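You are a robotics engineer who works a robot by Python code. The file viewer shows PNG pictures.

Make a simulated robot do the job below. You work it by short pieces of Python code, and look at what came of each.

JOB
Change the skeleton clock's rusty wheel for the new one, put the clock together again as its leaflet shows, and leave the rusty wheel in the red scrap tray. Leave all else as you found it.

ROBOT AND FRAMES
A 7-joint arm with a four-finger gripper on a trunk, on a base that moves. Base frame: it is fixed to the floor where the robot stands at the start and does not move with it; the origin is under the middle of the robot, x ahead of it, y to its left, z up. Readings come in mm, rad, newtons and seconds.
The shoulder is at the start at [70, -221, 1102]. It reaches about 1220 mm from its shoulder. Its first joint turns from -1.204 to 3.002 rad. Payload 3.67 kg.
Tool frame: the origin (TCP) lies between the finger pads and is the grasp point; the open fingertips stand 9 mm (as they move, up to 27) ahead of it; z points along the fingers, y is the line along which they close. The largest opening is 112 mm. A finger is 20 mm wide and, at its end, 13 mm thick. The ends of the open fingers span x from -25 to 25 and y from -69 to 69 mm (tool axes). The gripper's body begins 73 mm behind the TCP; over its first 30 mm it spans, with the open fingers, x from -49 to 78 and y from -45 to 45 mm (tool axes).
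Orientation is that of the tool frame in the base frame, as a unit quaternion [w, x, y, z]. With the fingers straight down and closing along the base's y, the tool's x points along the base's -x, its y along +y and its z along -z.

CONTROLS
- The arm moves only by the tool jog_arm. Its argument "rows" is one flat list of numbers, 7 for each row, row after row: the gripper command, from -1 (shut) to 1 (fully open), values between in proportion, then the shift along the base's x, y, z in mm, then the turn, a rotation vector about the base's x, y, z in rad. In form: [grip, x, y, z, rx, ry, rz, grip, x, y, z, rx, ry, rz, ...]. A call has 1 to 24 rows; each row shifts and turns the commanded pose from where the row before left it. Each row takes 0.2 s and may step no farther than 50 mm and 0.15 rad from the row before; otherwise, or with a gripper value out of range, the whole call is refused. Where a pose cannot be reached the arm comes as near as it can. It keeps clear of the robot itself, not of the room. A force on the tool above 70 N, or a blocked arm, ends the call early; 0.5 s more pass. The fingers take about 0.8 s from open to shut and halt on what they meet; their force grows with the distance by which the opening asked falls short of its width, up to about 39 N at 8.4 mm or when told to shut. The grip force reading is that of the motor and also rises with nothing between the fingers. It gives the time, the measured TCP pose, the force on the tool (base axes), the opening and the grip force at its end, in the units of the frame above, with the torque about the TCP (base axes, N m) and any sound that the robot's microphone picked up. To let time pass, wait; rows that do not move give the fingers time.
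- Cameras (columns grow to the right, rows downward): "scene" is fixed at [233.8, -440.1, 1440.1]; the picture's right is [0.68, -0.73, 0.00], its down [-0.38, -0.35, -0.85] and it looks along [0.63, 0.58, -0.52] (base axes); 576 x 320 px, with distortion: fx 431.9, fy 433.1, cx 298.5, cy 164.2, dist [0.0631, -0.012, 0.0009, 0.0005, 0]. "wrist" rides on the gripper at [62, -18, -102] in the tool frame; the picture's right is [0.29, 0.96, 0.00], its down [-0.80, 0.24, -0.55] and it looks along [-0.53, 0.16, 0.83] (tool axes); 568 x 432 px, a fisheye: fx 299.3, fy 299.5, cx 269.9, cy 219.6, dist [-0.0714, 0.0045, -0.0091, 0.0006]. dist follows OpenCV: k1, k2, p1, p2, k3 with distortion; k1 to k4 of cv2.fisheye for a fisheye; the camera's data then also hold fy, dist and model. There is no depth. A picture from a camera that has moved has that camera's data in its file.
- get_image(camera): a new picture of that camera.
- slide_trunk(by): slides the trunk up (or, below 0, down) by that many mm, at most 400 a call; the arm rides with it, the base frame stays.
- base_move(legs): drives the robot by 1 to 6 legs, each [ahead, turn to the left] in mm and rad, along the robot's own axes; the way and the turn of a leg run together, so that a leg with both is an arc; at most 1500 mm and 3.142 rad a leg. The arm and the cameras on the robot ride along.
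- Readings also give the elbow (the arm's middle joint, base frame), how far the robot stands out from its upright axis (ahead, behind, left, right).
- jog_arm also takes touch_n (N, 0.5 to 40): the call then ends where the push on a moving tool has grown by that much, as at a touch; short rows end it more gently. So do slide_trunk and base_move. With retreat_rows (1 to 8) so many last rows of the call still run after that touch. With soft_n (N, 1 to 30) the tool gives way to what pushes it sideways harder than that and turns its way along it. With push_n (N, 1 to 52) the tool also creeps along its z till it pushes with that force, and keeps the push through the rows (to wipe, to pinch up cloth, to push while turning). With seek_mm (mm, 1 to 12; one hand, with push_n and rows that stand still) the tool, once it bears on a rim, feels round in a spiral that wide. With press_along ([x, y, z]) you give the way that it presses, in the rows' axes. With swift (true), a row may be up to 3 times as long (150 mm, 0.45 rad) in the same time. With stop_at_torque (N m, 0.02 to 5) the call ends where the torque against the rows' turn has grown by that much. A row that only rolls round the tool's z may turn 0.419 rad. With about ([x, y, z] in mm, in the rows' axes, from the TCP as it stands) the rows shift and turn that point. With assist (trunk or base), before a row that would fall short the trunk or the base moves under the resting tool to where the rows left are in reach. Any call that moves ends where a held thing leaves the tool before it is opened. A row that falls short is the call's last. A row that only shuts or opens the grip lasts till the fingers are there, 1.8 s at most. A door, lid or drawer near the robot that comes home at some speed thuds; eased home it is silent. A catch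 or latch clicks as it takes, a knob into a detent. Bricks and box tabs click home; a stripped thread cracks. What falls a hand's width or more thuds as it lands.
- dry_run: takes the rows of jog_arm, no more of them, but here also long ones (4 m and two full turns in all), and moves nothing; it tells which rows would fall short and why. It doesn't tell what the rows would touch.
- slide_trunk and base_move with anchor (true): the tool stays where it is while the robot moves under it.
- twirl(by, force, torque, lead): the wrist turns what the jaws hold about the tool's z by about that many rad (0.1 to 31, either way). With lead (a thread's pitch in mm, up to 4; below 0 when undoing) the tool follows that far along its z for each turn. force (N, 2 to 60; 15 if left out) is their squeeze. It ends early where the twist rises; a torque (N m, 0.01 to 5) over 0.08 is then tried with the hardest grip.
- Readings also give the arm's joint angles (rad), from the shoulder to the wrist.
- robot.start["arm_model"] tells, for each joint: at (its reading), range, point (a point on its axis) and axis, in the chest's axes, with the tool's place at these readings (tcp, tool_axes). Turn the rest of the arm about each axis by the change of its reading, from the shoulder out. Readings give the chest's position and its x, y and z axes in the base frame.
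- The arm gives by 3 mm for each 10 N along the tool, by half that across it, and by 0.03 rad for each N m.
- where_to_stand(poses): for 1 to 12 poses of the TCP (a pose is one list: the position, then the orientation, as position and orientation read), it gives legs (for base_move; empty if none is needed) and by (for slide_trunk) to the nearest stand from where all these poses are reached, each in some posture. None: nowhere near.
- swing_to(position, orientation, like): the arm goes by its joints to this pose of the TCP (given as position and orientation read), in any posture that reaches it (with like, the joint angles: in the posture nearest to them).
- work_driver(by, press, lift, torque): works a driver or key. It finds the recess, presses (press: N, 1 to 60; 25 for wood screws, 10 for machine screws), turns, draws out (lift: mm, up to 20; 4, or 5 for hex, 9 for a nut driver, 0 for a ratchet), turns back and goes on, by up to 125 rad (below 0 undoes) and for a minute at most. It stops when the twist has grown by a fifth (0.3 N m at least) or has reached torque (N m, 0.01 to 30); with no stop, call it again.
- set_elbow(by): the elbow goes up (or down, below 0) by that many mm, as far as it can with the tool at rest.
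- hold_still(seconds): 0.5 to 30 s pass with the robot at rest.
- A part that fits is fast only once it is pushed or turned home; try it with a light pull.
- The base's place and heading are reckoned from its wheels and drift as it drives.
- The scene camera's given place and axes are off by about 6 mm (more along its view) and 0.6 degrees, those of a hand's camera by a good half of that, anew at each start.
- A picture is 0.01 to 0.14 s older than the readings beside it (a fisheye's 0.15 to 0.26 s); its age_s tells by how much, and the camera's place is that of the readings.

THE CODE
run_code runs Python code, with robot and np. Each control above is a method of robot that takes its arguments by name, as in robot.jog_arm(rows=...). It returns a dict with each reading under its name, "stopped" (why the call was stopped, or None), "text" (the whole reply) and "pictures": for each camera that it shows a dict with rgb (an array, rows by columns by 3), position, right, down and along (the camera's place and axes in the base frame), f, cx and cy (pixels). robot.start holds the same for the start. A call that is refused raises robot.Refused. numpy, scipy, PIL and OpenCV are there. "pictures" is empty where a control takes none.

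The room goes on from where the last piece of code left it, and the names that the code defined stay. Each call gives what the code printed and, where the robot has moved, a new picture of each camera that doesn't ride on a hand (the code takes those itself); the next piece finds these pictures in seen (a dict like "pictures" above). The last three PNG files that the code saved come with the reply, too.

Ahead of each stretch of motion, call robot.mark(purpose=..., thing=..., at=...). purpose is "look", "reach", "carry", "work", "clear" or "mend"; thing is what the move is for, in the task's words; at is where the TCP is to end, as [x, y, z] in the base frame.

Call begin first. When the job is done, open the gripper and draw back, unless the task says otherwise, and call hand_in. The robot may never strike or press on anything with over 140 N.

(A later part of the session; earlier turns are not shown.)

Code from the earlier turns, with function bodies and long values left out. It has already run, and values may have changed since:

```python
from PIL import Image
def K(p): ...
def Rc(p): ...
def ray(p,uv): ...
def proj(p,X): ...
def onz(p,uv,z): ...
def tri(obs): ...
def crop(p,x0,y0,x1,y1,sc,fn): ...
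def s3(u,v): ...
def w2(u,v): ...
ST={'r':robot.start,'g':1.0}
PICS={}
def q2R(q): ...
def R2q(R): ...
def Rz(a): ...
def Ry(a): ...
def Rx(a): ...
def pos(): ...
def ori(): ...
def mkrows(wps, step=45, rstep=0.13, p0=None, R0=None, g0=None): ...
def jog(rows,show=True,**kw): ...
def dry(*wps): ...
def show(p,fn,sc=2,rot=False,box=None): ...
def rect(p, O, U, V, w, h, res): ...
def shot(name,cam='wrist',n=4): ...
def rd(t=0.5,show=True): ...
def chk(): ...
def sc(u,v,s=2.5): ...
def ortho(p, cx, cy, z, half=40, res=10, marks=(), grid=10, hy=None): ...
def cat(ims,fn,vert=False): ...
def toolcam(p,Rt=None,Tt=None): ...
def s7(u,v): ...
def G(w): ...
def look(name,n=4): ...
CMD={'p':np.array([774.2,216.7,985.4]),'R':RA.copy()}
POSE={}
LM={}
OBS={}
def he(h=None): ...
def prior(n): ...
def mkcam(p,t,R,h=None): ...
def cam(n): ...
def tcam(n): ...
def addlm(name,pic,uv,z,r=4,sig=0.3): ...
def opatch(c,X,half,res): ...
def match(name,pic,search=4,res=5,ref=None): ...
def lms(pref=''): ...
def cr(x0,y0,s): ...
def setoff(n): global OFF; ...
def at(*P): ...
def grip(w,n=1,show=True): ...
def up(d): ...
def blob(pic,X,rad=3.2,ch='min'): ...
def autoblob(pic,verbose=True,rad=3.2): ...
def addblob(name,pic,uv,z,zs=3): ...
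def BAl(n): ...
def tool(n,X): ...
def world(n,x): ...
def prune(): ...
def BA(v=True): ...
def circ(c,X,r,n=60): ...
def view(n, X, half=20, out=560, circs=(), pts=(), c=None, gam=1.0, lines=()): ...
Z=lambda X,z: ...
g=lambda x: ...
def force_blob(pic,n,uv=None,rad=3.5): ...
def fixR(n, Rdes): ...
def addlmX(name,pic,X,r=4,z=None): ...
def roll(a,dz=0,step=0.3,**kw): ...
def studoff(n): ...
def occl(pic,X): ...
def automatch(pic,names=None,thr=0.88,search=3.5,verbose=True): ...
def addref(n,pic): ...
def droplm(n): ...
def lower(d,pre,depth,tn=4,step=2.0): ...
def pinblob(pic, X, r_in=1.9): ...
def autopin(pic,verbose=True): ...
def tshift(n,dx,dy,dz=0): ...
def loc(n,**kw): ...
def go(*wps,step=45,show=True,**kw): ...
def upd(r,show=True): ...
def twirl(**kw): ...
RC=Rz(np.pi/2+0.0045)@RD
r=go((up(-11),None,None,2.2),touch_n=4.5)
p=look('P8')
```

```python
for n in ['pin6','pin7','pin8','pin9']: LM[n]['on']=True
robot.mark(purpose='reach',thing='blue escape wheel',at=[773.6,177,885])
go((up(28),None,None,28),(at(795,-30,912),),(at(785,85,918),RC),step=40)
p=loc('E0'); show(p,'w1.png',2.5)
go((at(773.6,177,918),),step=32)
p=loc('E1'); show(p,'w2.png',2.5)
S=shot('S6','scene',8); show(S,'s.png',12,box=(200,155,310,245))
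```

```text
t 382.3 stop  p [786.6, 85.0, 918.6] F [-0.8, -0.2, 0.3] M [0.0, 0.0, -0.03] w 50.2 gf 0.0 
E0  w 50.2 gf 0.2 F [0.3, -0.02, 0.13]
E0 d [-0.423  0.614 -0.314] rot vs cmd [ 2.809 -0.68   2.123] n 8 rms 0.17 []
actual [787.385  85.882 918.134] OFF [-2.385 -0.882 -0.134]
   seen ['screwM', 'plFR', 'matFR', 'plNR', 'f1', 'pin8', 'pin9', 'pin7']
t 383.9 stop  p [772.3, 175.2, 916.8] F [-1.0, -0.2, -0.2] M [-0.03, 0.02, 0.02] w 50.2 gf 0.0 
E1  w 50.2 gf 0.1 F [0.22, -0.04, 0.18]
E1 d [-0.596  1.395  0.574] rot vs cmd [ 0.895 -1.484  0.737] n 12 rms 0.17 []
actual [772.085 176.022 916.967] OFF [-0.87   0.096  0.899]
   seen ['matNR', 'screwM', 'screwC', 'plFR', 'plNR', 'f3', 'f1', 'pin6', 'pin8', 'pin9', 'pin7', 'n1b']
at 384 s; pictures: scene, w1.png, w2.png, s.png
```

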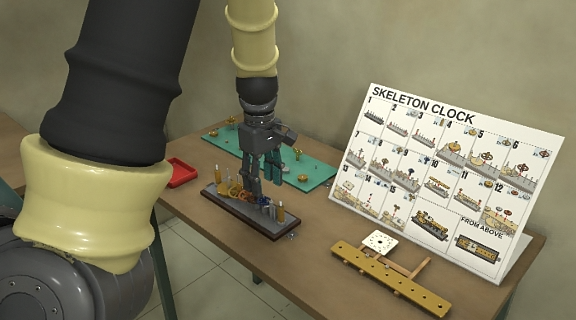

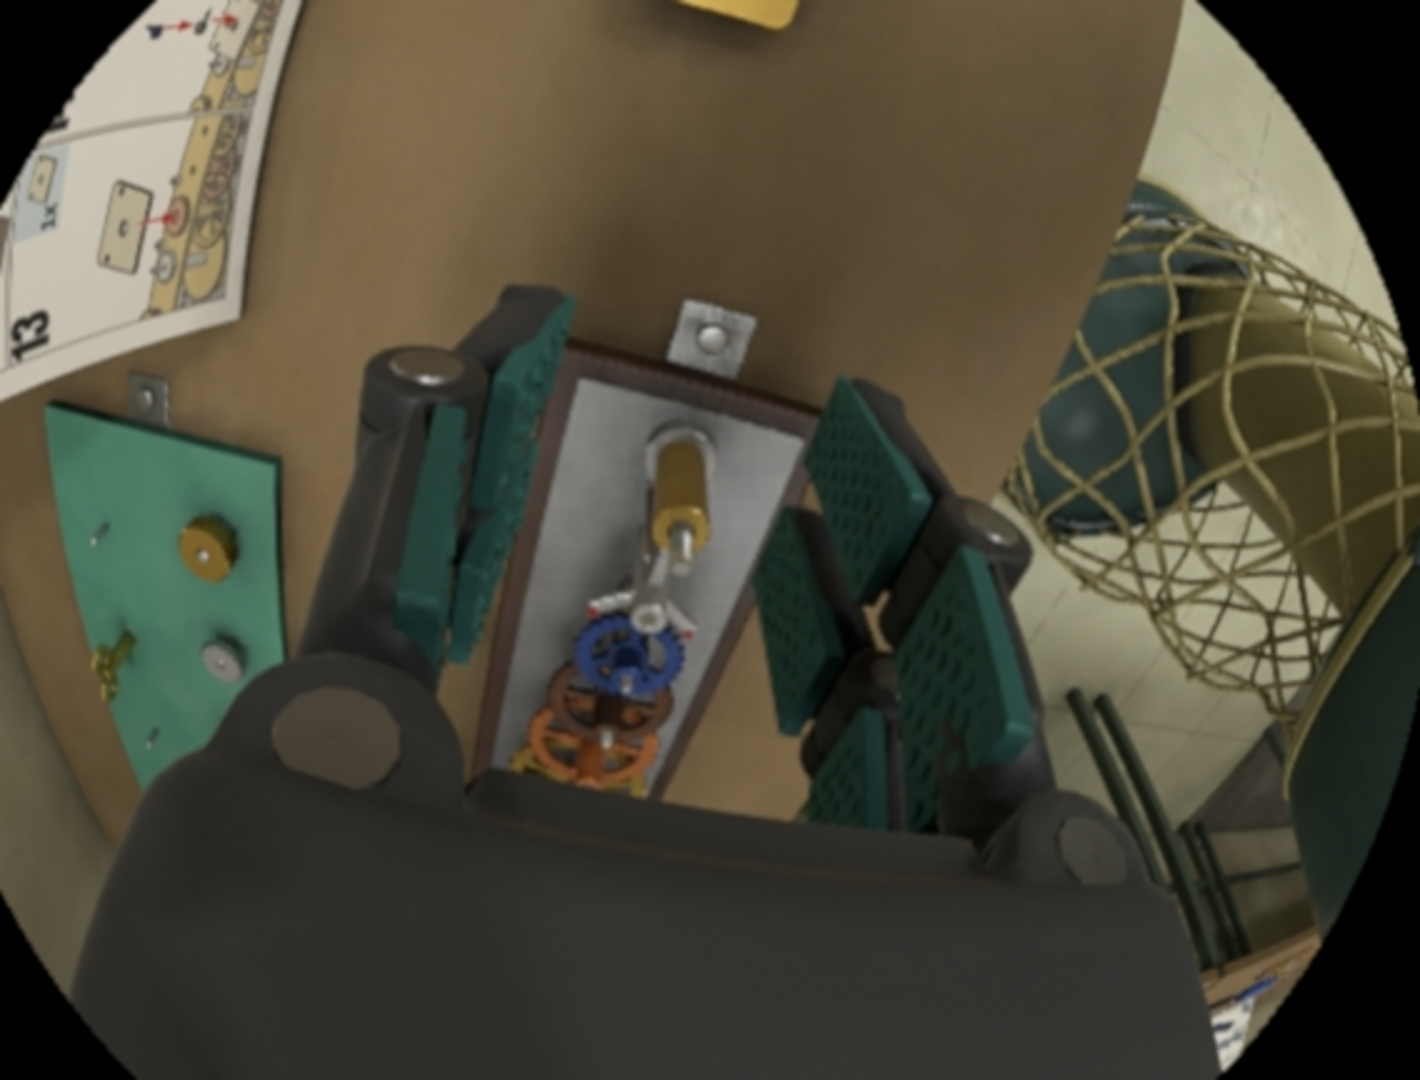

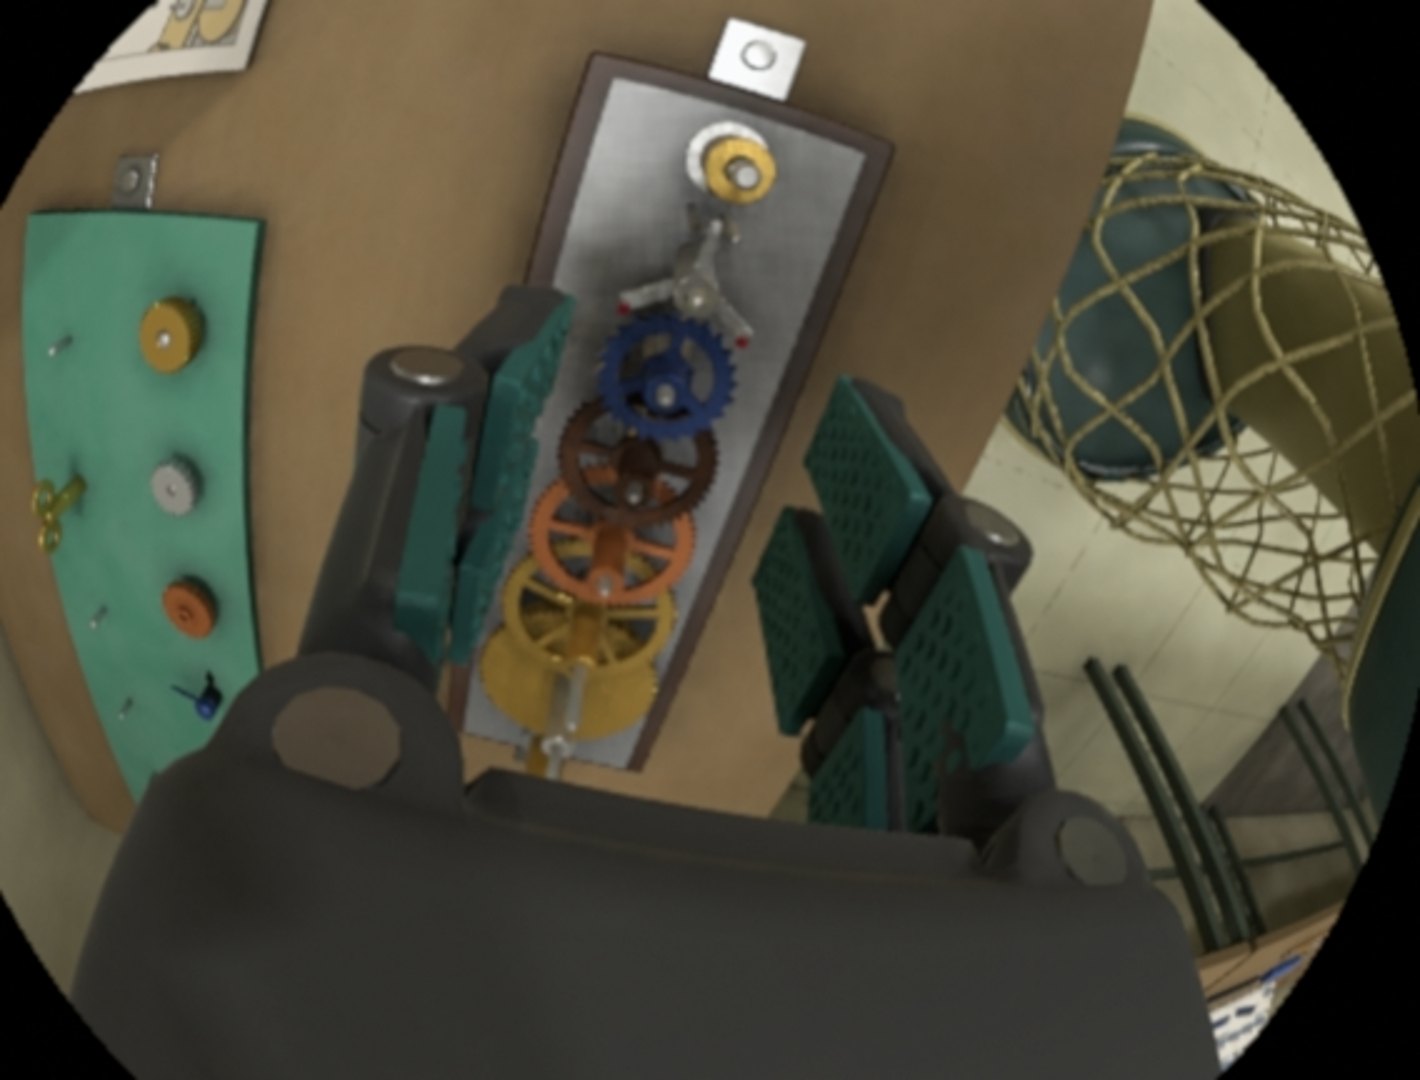

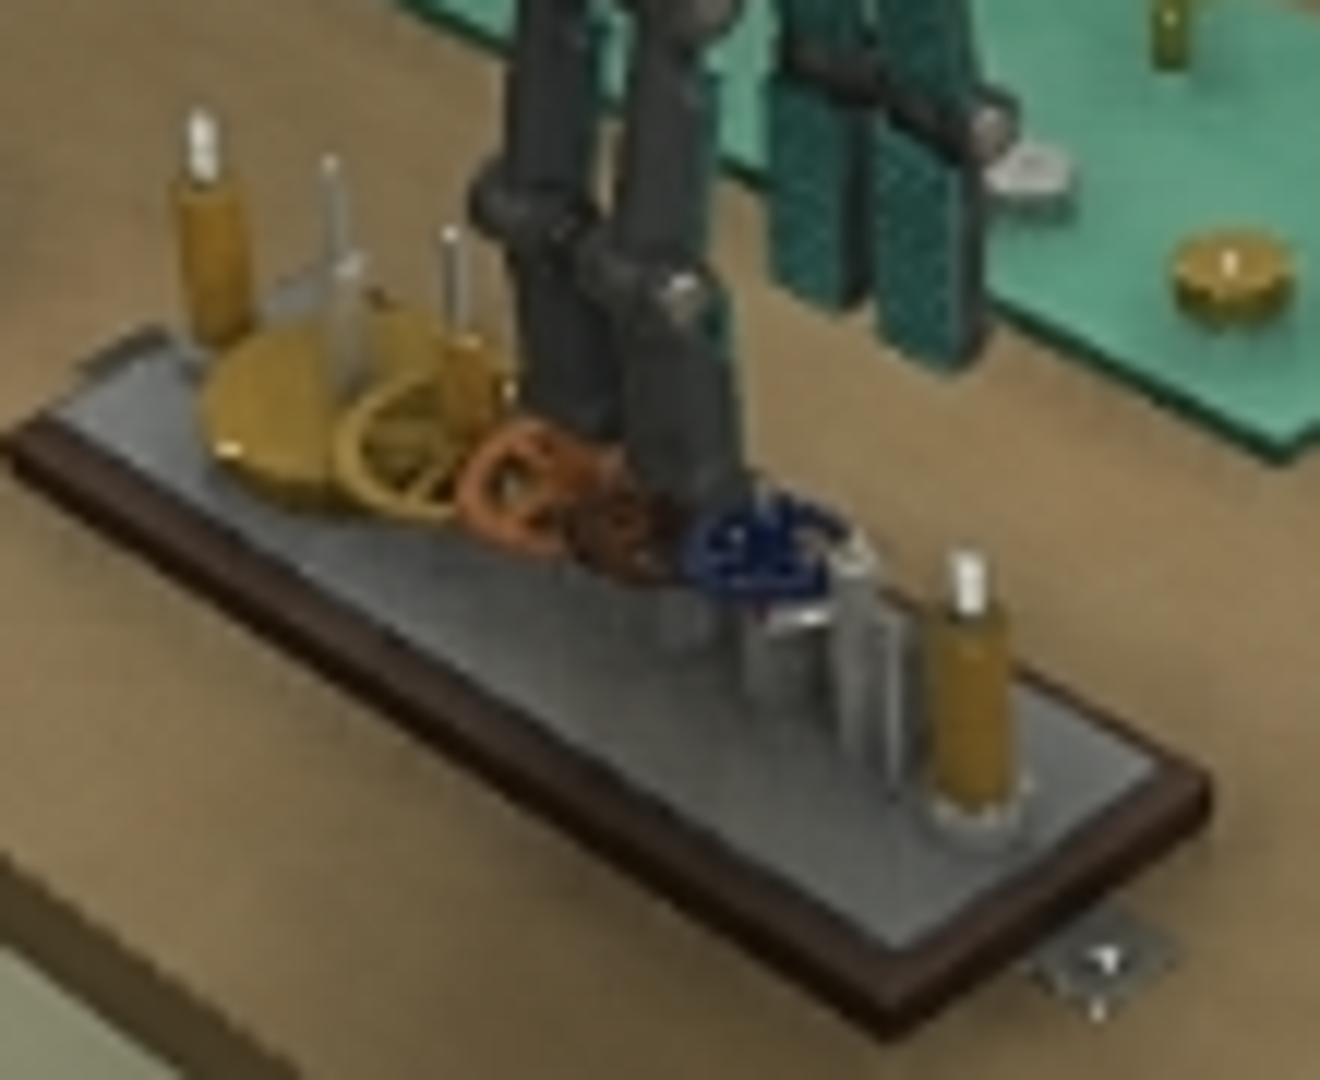

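```python
lms('pin')
E9=LM['pin9']['X'].copy();E8=LM['pin8']['X'].copy();E7=LM['pin7']['X'].copy();E6=LM['pin6']['X'].copy()
cs=[(Z(E9,848),18),(Z(E9,858),5.3),(Z(E8,842.5),22),(Z(E8,858),5.3),(Z(E6,837),24.5),(Z(E6,858),5.3),(Z(E7,858),4.5)]
cat([view(n,[773.6,188,848],48,860,cs,[E9,E8,E7,E6],gam=0.6) for n in ['E0','E1']],'w1.png')
cat([ortho(cam('E1'),773.6,178,848,32,14,hy=55)],'w2.png')
```

```text
pin6 [773.34 232.76 863.76] 30 | pin8 [773.52 203.35 863.73] 34 | pin9 [773.66 176.88 863.79] 27 | pin7 [773.77 152.36 863.79] 16 |
at 384 s; pictures: w1.png, w2.png
```

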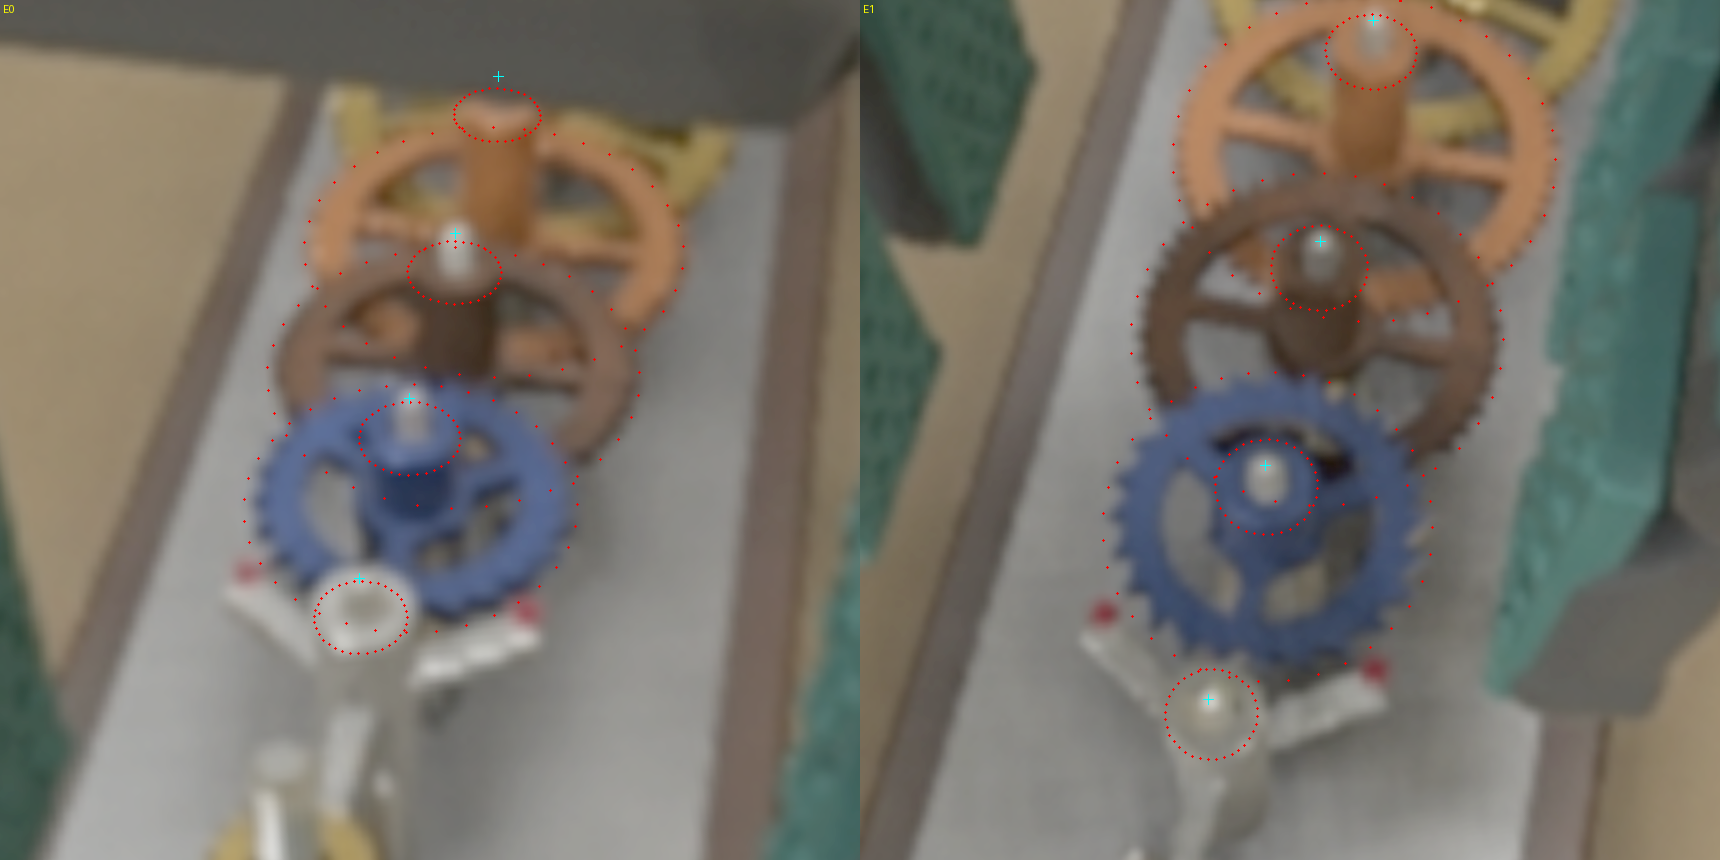

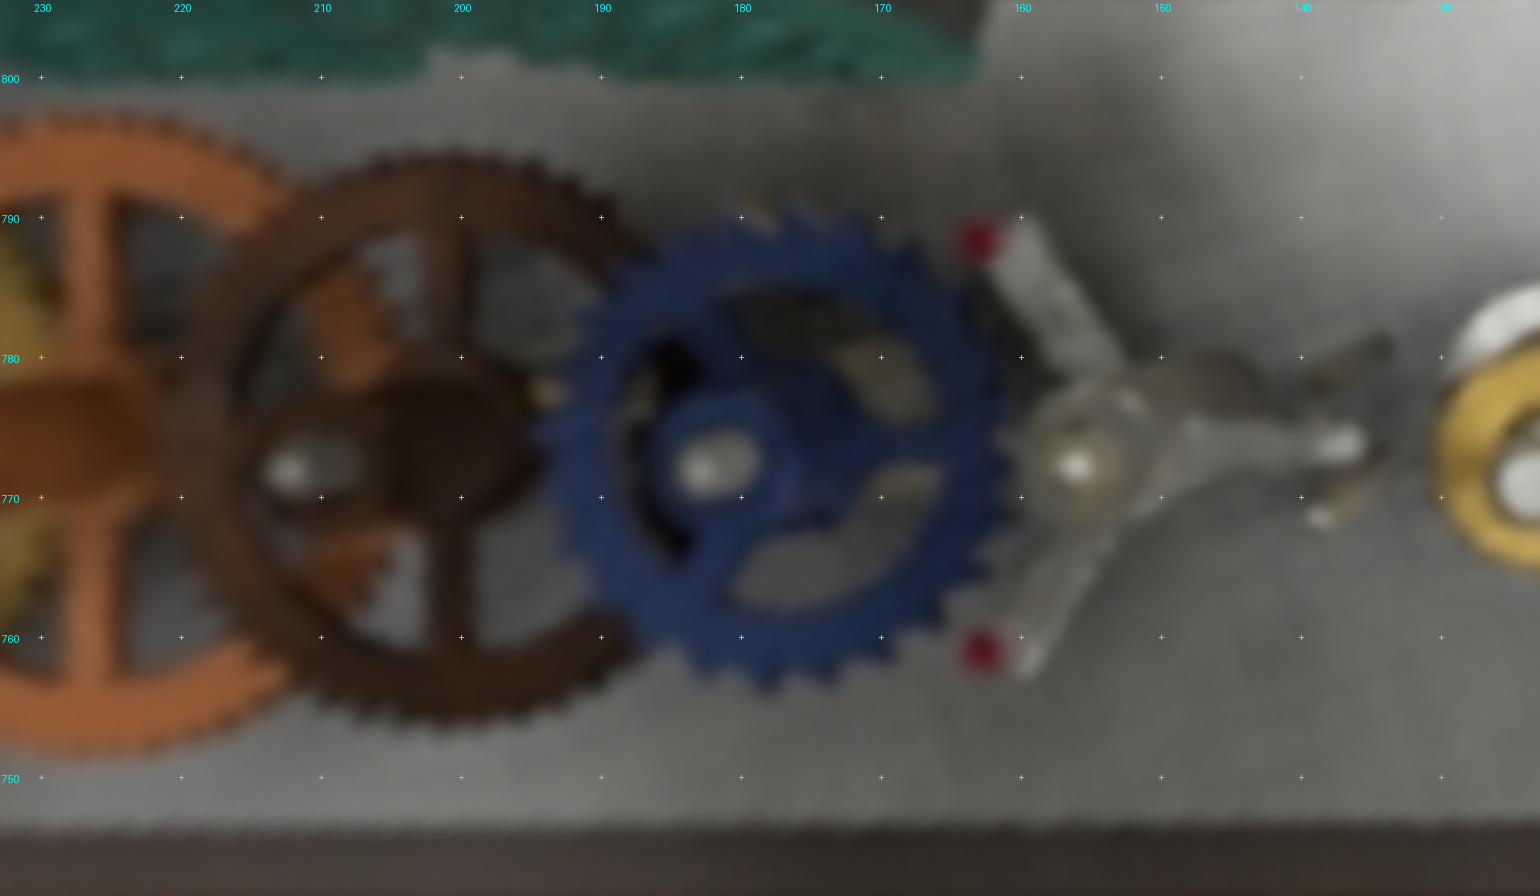

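```python
setoff('E1')
go((at(E9[0],E9[1]+16,888),fixR('E1',RC),G(40),11),)
p=loc('E2'); t=tool('E2',Z(LM['pin9']['X'],848.3)); print(t)
P=tshift('E2',t[0]-16,t[1],-7)
r=go((P,),(P+[0,0,-12],None,None,2.0),touch_n=3)
p=loc('E3'); print(tool('E3',Z(LM['pin9']['X'],848.3)),tool('E3',Z(LM['pin8']['X'],842.5))); show(p,'w1.png',5,box=(170,40,370,260))
```

```text
actual [772.085 176.022 916.967] OFF [-0.87   0.096  0.899]
t 385.6 stop  p [774.5, 193.2, 888.1] F [0.7, 0.0, 0.0] M [0.0, -0.02, -0.03] w 40.3 gf 0.1 
E2  w 40.3 gf 0.1 F [-0.29, 0.12, 0.04]
E2 d [-0.331  0.183  0.149] rot vs cmd [ 3.342 -0.891  0.849] n 7 rms 0.15 []
actual [774.369 193.483 889.094] OFF [-1.577 -0.51  -0.195]
   seen ['plNR', 'f3', 'pin6', 'pin8', 'pin9', 'pin7', 'n1b']
[16.718  0.754 40.754]
t 388.1 stop stopped in row 7: the force on the tool changed by as much as was aske p [773.4, 192.8, 873.4] F [-0.6, 0.1, 0.4] M [0.03, 0.05, 0.04] w 40.3 gf 0.4 
E3  w 40.3 gf 0.6 F [-0.21, -0.1, 0.75]
E3 d [-0.101 -0.647 -0.862] rot vs cmd [-0.944 -0.993  0.321] n 6 rms 0.61 [('pin9', [-1.5, 0.2]), ('pin7', [1.0, 1.0])]
actual [774.151 192.183 873.047] OFF [-0.751  0.617  0.353]
   seen ['plNR', 'pin6', 'pin8', 'pin9', 'pin7', 'n1b']
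[15.391  0.551 24.697] [-11.083   0.554  30.584]
at 389 s; pictures: scene, w1.png
```

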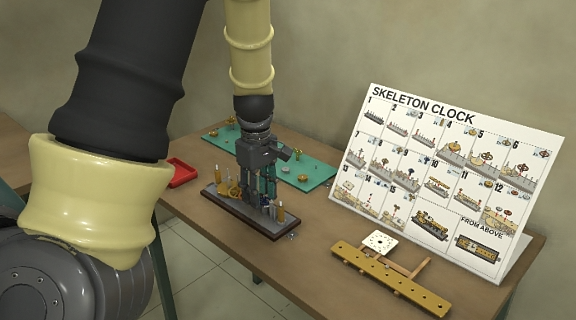

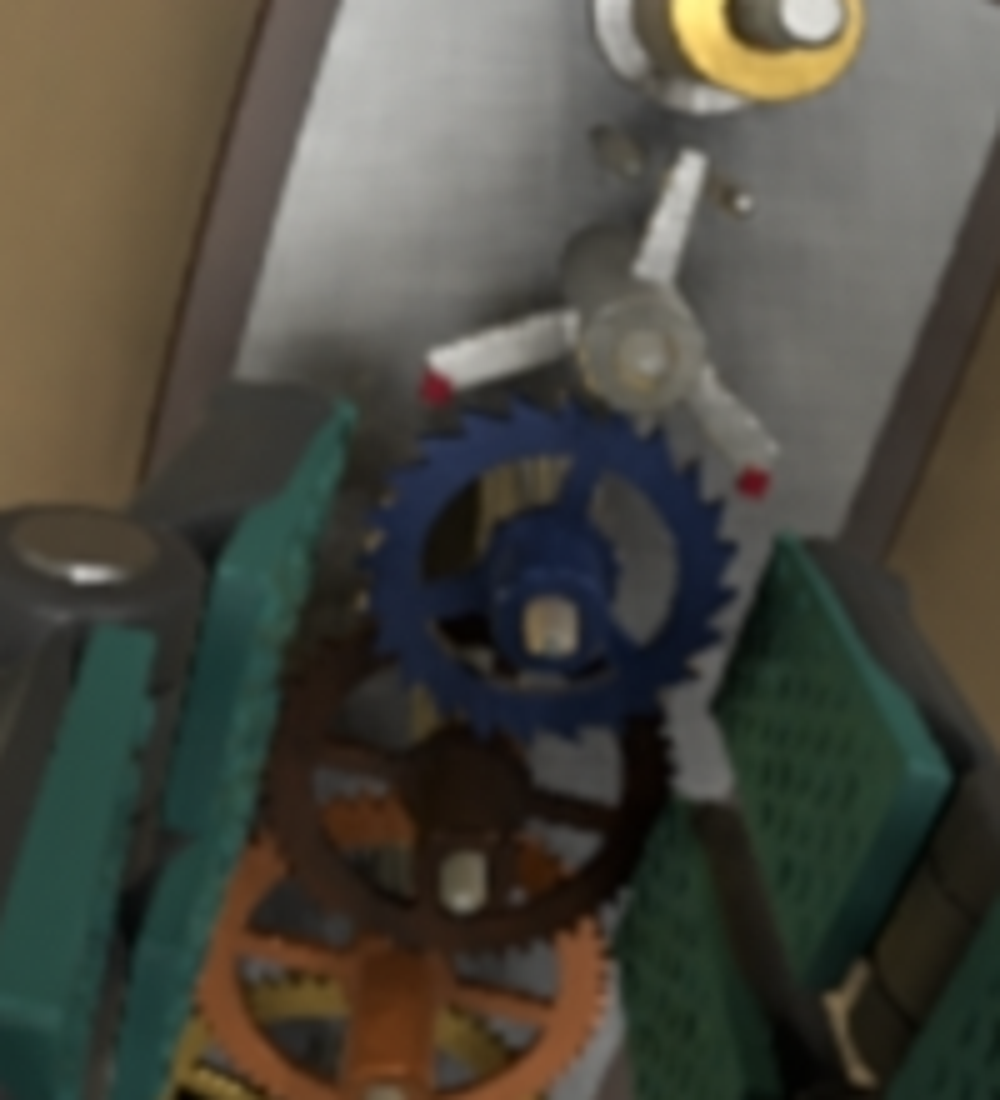

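```python
for n in ['pin9','pin7']: OBS.pop(('E3',n),None)
go((tshift('E3',0,0.5,1.3),None,G(37)))
grip(28)
p=look('E4'); POSE['E4']=prior('E4')
robot.mark(purpose='carry',thing='blue escape wheel',at=[1013,388,870])
r=go((up(8),None,None,2.7),touch_n=10)
p=look('E5')
cat([Image.fromarray(PICS[n]['rgb']).crop((200,70,360,240)).resize((800,850),Image.BICUBIC) for n in ['E4','E5']],'w1.png')
```

```text
t 389.3 stop  p [773.3, 191.6, 874.4] F [-0.5, 0.8, 0.5] M [-0.02, 0.01, 0.01] w 36.7 gf 0.1 
t 390.1 stop  p [772.9, 192.1, 874.3] F [-0.6, -0.6, 0.0] M [0.0, 0.02, 0.0] w 33.1 gf 19.6 
E4 read [773.  192.1 874.3] cam [773.688 194.222 875.247] cmd [772.9   192.798 874.7  ] w 33.1 gf 18.9 F [-0.46, -0.19, 0.84] dR [-0.001  0.001  0.   ] [-0.002  0.001 -0.001]
t 391.6 stop  p [773.4, 192.1, 882.1] F [0.7, 0.3, -0.9] M [0.02, -0.01, 0.01] w 33.1 gf 18.7 
E5 read [773.3 192.2 882.1] cam [774.499 194.042 883.187] cmd [772.9   192.798 882.7  ] w 33.1 gf 18.9 F [-0.12, 0.4, -0.45] dR [-0.001  0.001  0.   ] [-0.     0.001 -0.001]
at 392 s; pictures: scene, w1.png
```

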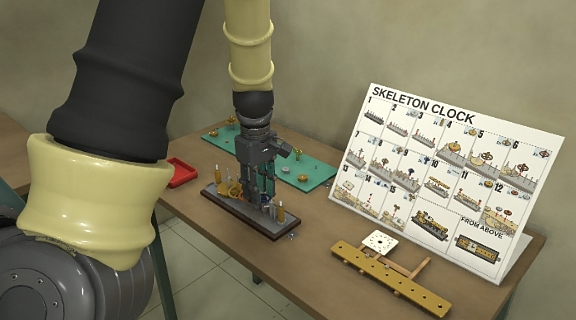

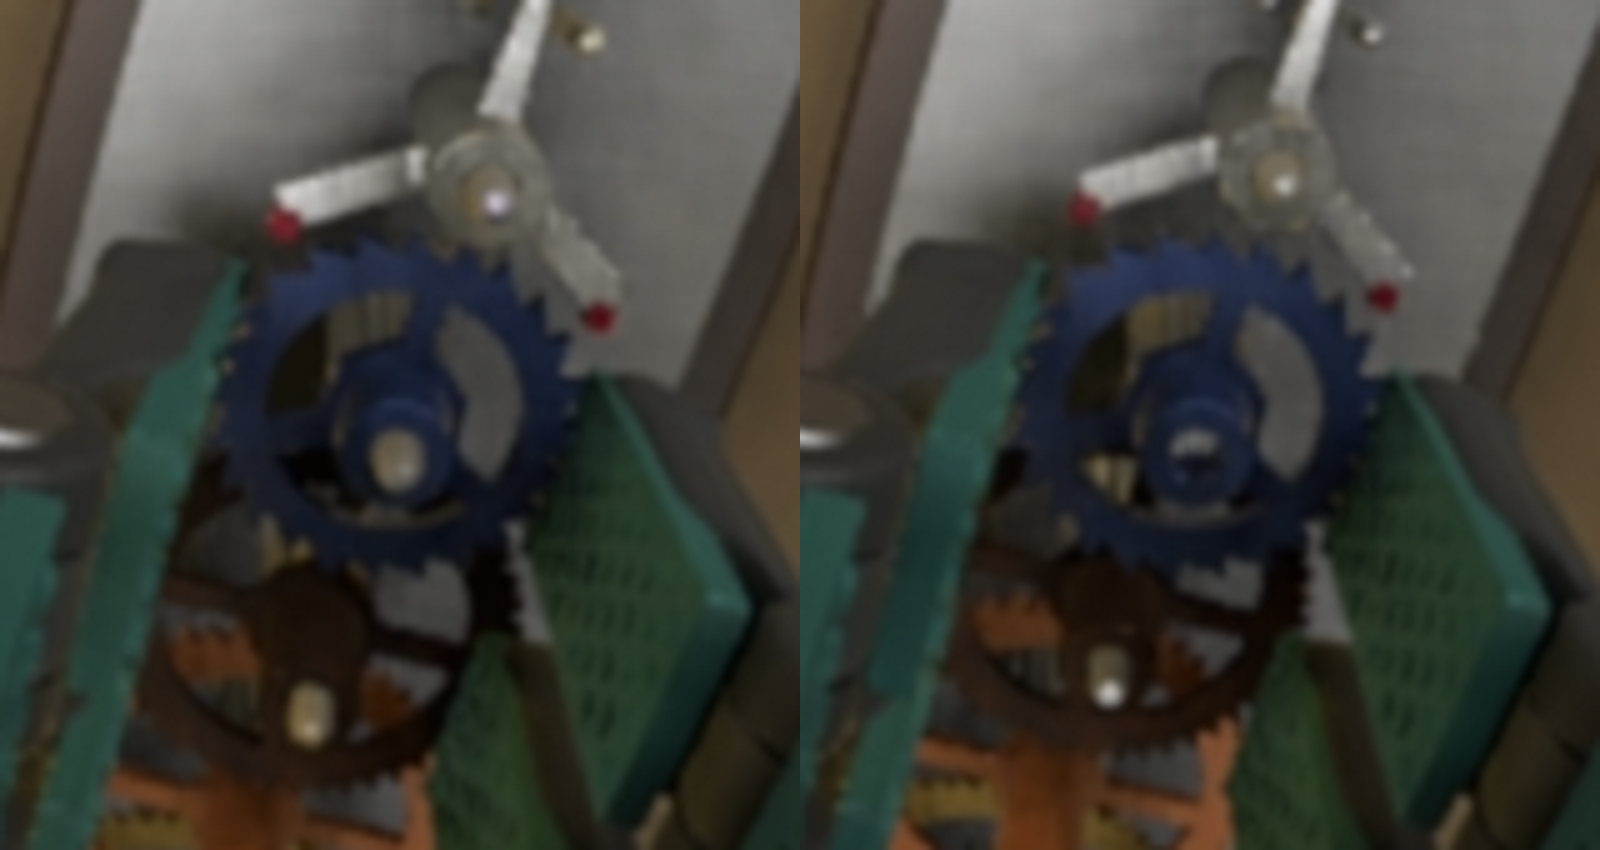

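```python
r=go((up(50),None,None,4.5),touch_n=10)
LM['pin9']['on']=False
p=loc('E6')
if not r['stopped']:
    OFF=np.array([-0.8,0,0.]); f3=LM['f3']['X']
    go((up(6),),(at(880,260,938),),(at(f3[0],f3[1]+16,905),),step=28)
    p=loc('E7'); show(p,'w1.png',2.5)
    EB=np.array([16,0,61.2]); print(LM['f3']['X']-world('E7',EB))
    cs=[(world('E7',[16,0,z]),r_) for z,r_ in [(26.4,17),(16.7,5),(61.2,5.5)]]
    cat([view('E7',world('E7',[16,0,35]),28,760,cs,gam=0.6)],'w2.png')
```

```text
t 394.9 stop  p [772.3, 190.4, 933.0] F [-0.2, 0.7, -0.8] M [0.01, -0.02, 0.03] w 33.1 gf 18.3 
E6  w 33.1 gf 18.8 F [-0.45, -0.2, -0.26]
E6 d [ 0.248 -0.529  0.124] rot vs cmd [-1.708  0.193  0.638] n 10 rms 0.16 []
actual [773.046 191.471 933.672] OFF [-0.146  1.327 -0.972]
   seen ['matNR', 'screwM', 'plFR', 'plNR', 'f3', 'f1', 'pin6', 'pin8', 'pin7', 'n1b']
t 398.5 stop  p [1012.4, 386.6, 907.3] F [-0.4, -0.3, -0.8] M [0.03, -0.01, 0.0] w 33.1 gf 19.1 
E7  w 33.1 gf 18.3 F [-0.13, 0.11, -0.21]
E7 d [ 0.542 -0.442 -0.533] rot vs cmd [-1.73  -1.803  0.59 ] n 3 rms 0.15 []
actual [1013.264  386.624  907.392] OFF [-1.681  0.447 -2.392]
   seen ['plFL', 'f4', 'f5']
[ -1.066   0.274 -27.566]
at 399 s; pictures: scene, w1.png, w2.png
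```

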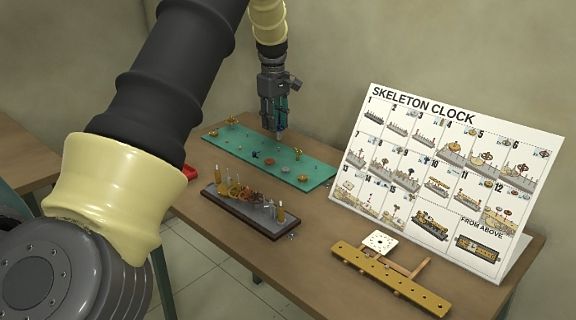

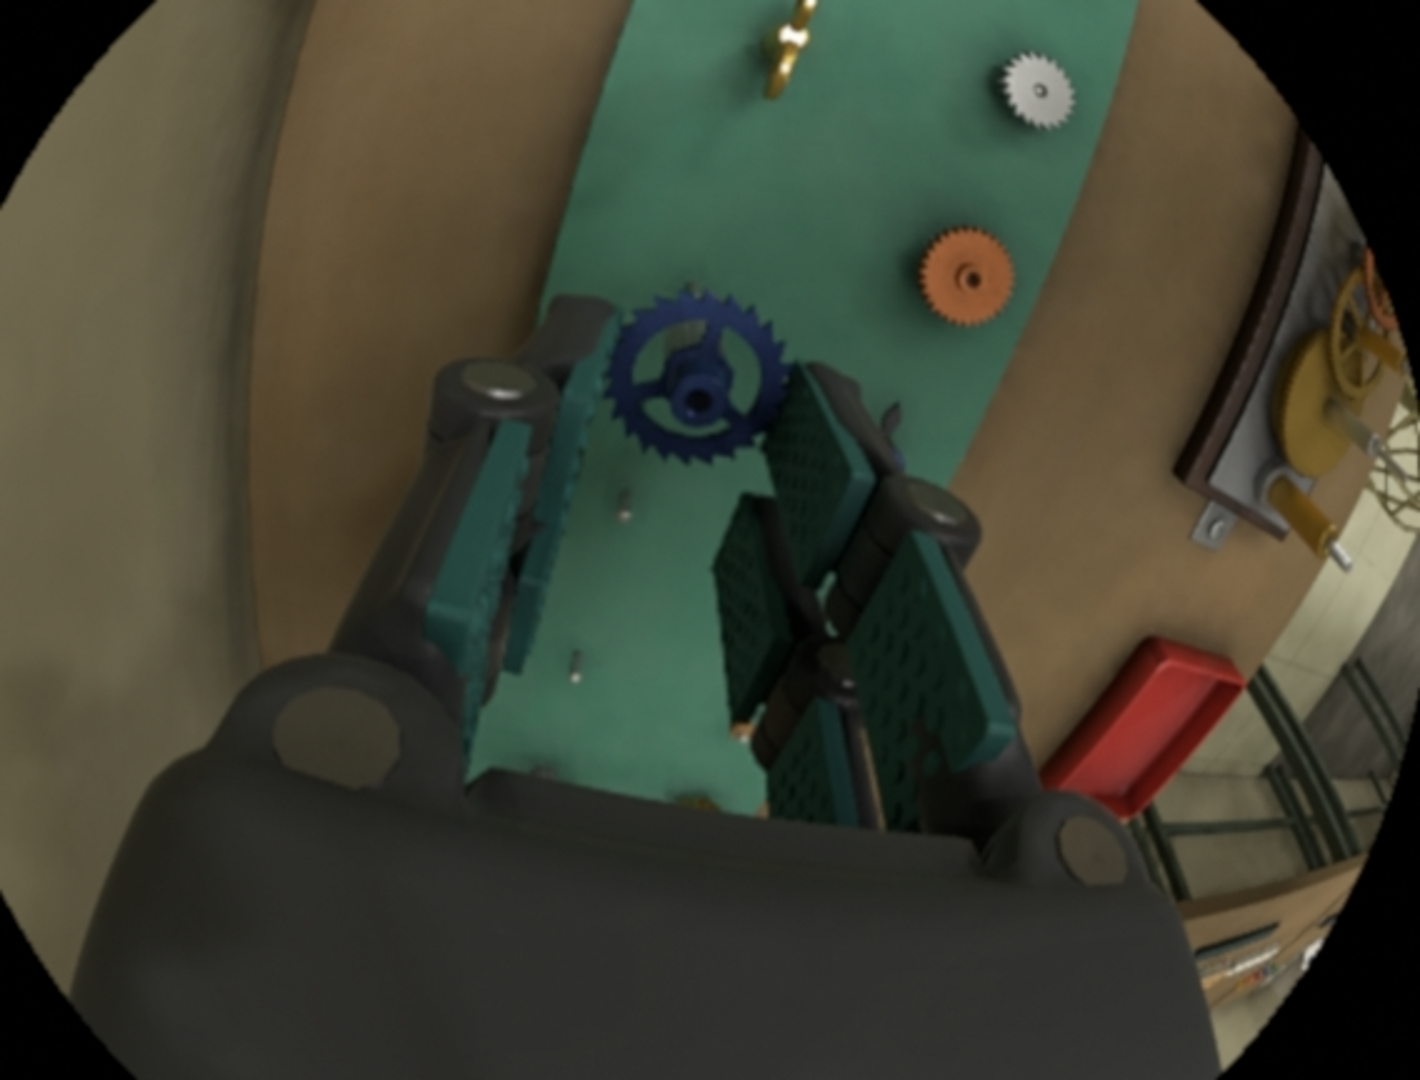

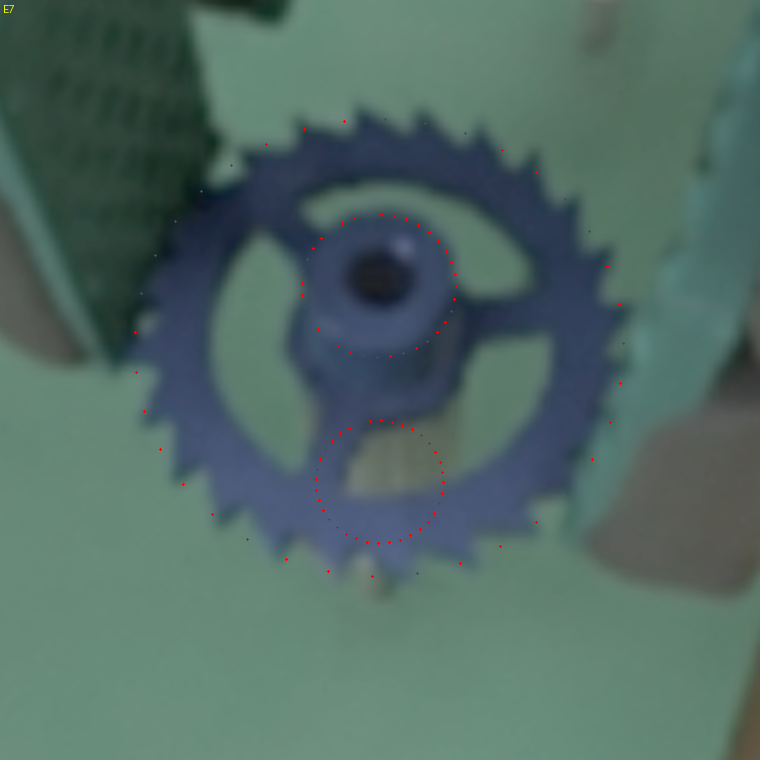

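```python
LM['ratch']=dict(X=np.array([942.8,275.7,816.3]),ref=(None,None),r=0,on=True,z0=816.3)
droplm('ratch'); addlm('ratch','E7',sc(1040,91),817,13); addlm('hourw','E7',sc(967,276),817,16)
for pn in ['P1','P3','P5','E1','E2','E6','Q6','Q7','Q1','R5','R1']: automatch(pn,['ratch','hourw'],thr=0.85,search=3)
b=cr(0,0,1); 
OBS[('E7','f3')]=(proj(cam('E7'),onz(cam('E7'),sc(696,292),818)),0.8)
BAl('E7'); setoff('E7'); lms('ratch');lms('hourw');lms('f')
LM['f3']['on']=False
EB=np.array([15.55,-0.05,61.0])
d=LM['f3']['X']-world('E7',EB); print(d)
```

```text
P1 
P3 
P5 
E1 
E2 
E6 
Q6 
Q7 
Q1 
R5 
R1 
HE [-0.495  0.184 -0.382] [-0.633 -3.613 -0.367] EXT {36.4: 27.5, 112.2: 9.8, 24.5: 27.5, 69.9: 23.6}
E7 d [ 0.548 -0.184 -0.687] rot vs cmd [-1.824 -1.814  0.83 ] n 6 rms 0.59 [('f3', [-0.4, 2.0])]
actual [1013.27   386.882  907.238] OFF [-1.687  0.19  -2.238]
ratch [942.9  276.31 817.  ] 1 | 
hourw [943.44 338.93 817.  ] 1 | 
f2 [1012.56  296.29  818.56] 3 | f3 [1012.22  370.99  818.66] 21 | f4 [1011.7   441.07  818.52] 9 | f5 [1011.6   511.17  818.52] 6 | f1 [1013.    226.25  818.81] 30 | 
[ -1.199  -0.494 -27.544]
at 399 s; pictures: none, as the robot has not moved
```

```python
del OBS[('E7','f3')]; BA(False); setoff('E7')
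d=LM['f3']['X']-world('E7',EB)
go((CMD['p']+d+[0,0,3],),step=12)
p=loc('E8'); d=LM['f3']['X']-world('E8',EB); print(d)
r=lower(d*[0.75,0.75,1],1.2,16,tn=4,step=1.6)
p=loc('E9'); print(world('E9',EB),LM['f3']['X'])
cs=[(world('E9',[15.55,0,z]),r_) for z,r_ in [(26.2,17),(16.5,5),(61,5.5)]]
cat([view('E9',world('E9',[16,0,35]),28,760,cs,gam=0.6)],'w2.png')
```

```text
HE [-0.493  0.183 -0.388] [-0.637 -3.604 -0.367] EXT {36.4: 27.5, 112.2: 9.8, 24.5: 27.5, 69.9: 23.6}
actual [1013.264  386.624  907.392] OFF [-1.681  0.447 -2.392]
t 400.0 stop  p [1010.8, 387.5, 881.8] F [-0.1, -0.3, 0.1] M [0.0, 0.0, -0.02] w 33.1 gf 18.8 
E8  w 33.1 gf 18.8 F [0.25, -0.51, -0.39]
E8 d [ 0.127 -0.922 -0.81 ] rot vs cmd [-1.402  0.002  0.677] n 5 rms 0.10 []
actual [1011.433  386.656  881.105] OFF [-0.965  0.24  -0.872]
   seen ['plFL', 'ratch', 'hourw', 'f4', 'f5']
[ 0.801 -0.198 -1.442]
t 403.2 stop stopped in row 11: the force on the tool changed by as much as was ask p [1011.6, 386.6, 868.3] F [0.3, -1.3, 0.2] M [-0.04, 0.0, -0.02] w 33.1 gf 18.6 
E9  w 33.1 gf 18.5 F [0.89, -0.43, -0.36]
E9 d [ 0.106 -0.91   0.279] rot vs cmd [-0.796 -1.77   0.306] n 5 rms 0.06 []
actual [1011.879  386.559  868.071] OFF [-0.279  0.041  0.229]
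   seen ['plFL', 'ratch', 'hourw', 'f4', 'f5']
[1012.41   371.221  807.02 ] [1012.26   371.096  818.636]
at 404 s; pictures: scene, w2.png
```

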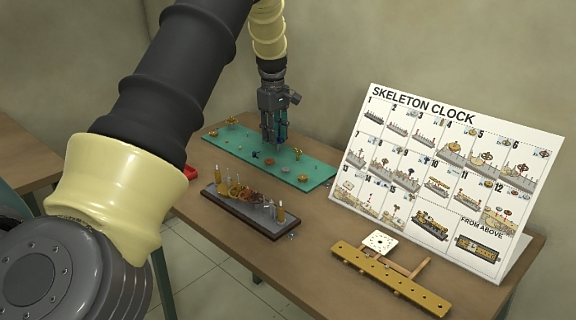

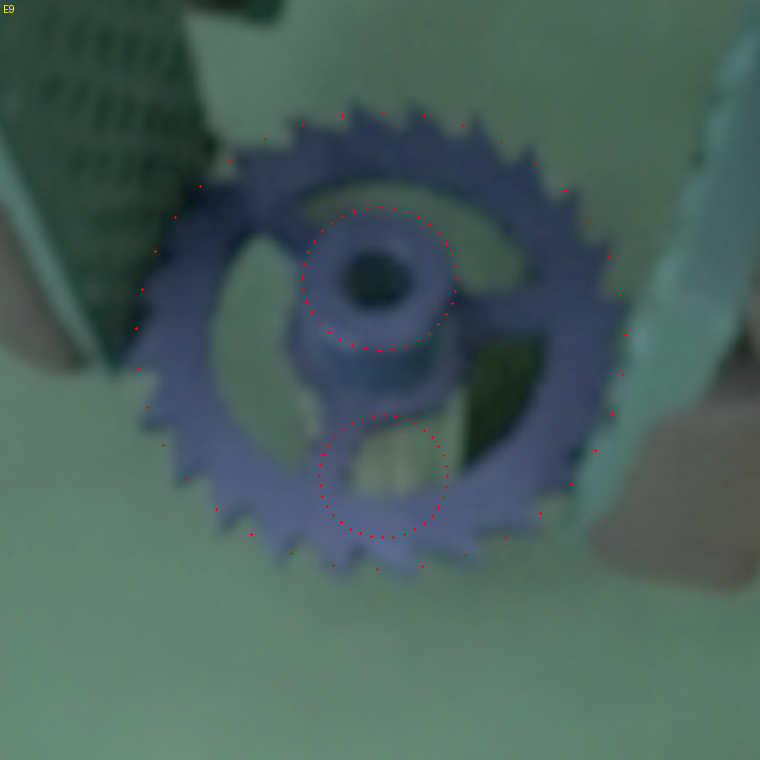

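```python
robot.mark(purpose='clear',thing='blue escape wheel',at=[1012,387,900])
grip(43)
p=loc('E10')
robot.mark(purpose='reach',thing='rusty wheel',at=[773.5,203,869])
E8=LM['pin8']['X'].copy()
go((up(26),None,None,26),(at(900,300,920),None,G(52)),(at(E8[0],E8[1],918),),step=40)
p=loc('U1'); show(p,'w1.png',2.5); t=tool('U1',Z(LM['pin8']['X'],842.5)); print(t)
c=cam('Q1')
cat([ortho(cam('Q1'),740,490,820,60,7),ortho(cam('Q6'),740,490,820,60,7)],'w2.png')
```

```text
t 404.6 stop  p [1011.5, 385.8, 868.8] F [-0.5, -0.5, -0.1] M [-0.02, 0.02, -0.03] w 43.2 gf 0.2 
E10  w 43.2 gf 0.0 F [-0.07, -0.23, -0.05]
E10 d [ 0.117 -0.272 -0.891] rot vs cmd [-0.558 -1.264 -0.15 ] n 5 rms 0.15 []
actual [1011.029  386.204  868.195] OFF [0.571 0.396 0.105]
   seen ['plFL', 'ratch', 'hourw', 'f4', 'f5']
t 407.3 stop  p [772.9, 203.3, 920.1] F [0.1, 0.7, -0.5] M [0.0, 0.05, 0.01] w 52.1 gf 0.1 
U1  w 52.1 gf 0.1 F [-0.31, -0.21, 0.11]
U1 d [-0.342 -0.515  0.979] rot vs cmd [-2.084 -2.148 -0.734] n 6 rms 0.28 [('pin8', [-0.4, 0.7])]
actual [773.178 203.399 919.659] OFF [ 0.906  0.377 -1.553]
   seen ['matNR', 'plNR', 'f1', 'pin6', 'pin8', 'n1b']
[ 0.182  0.152 77.159]
at 408 s; pictures: scene, w1.png, w2.png
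```

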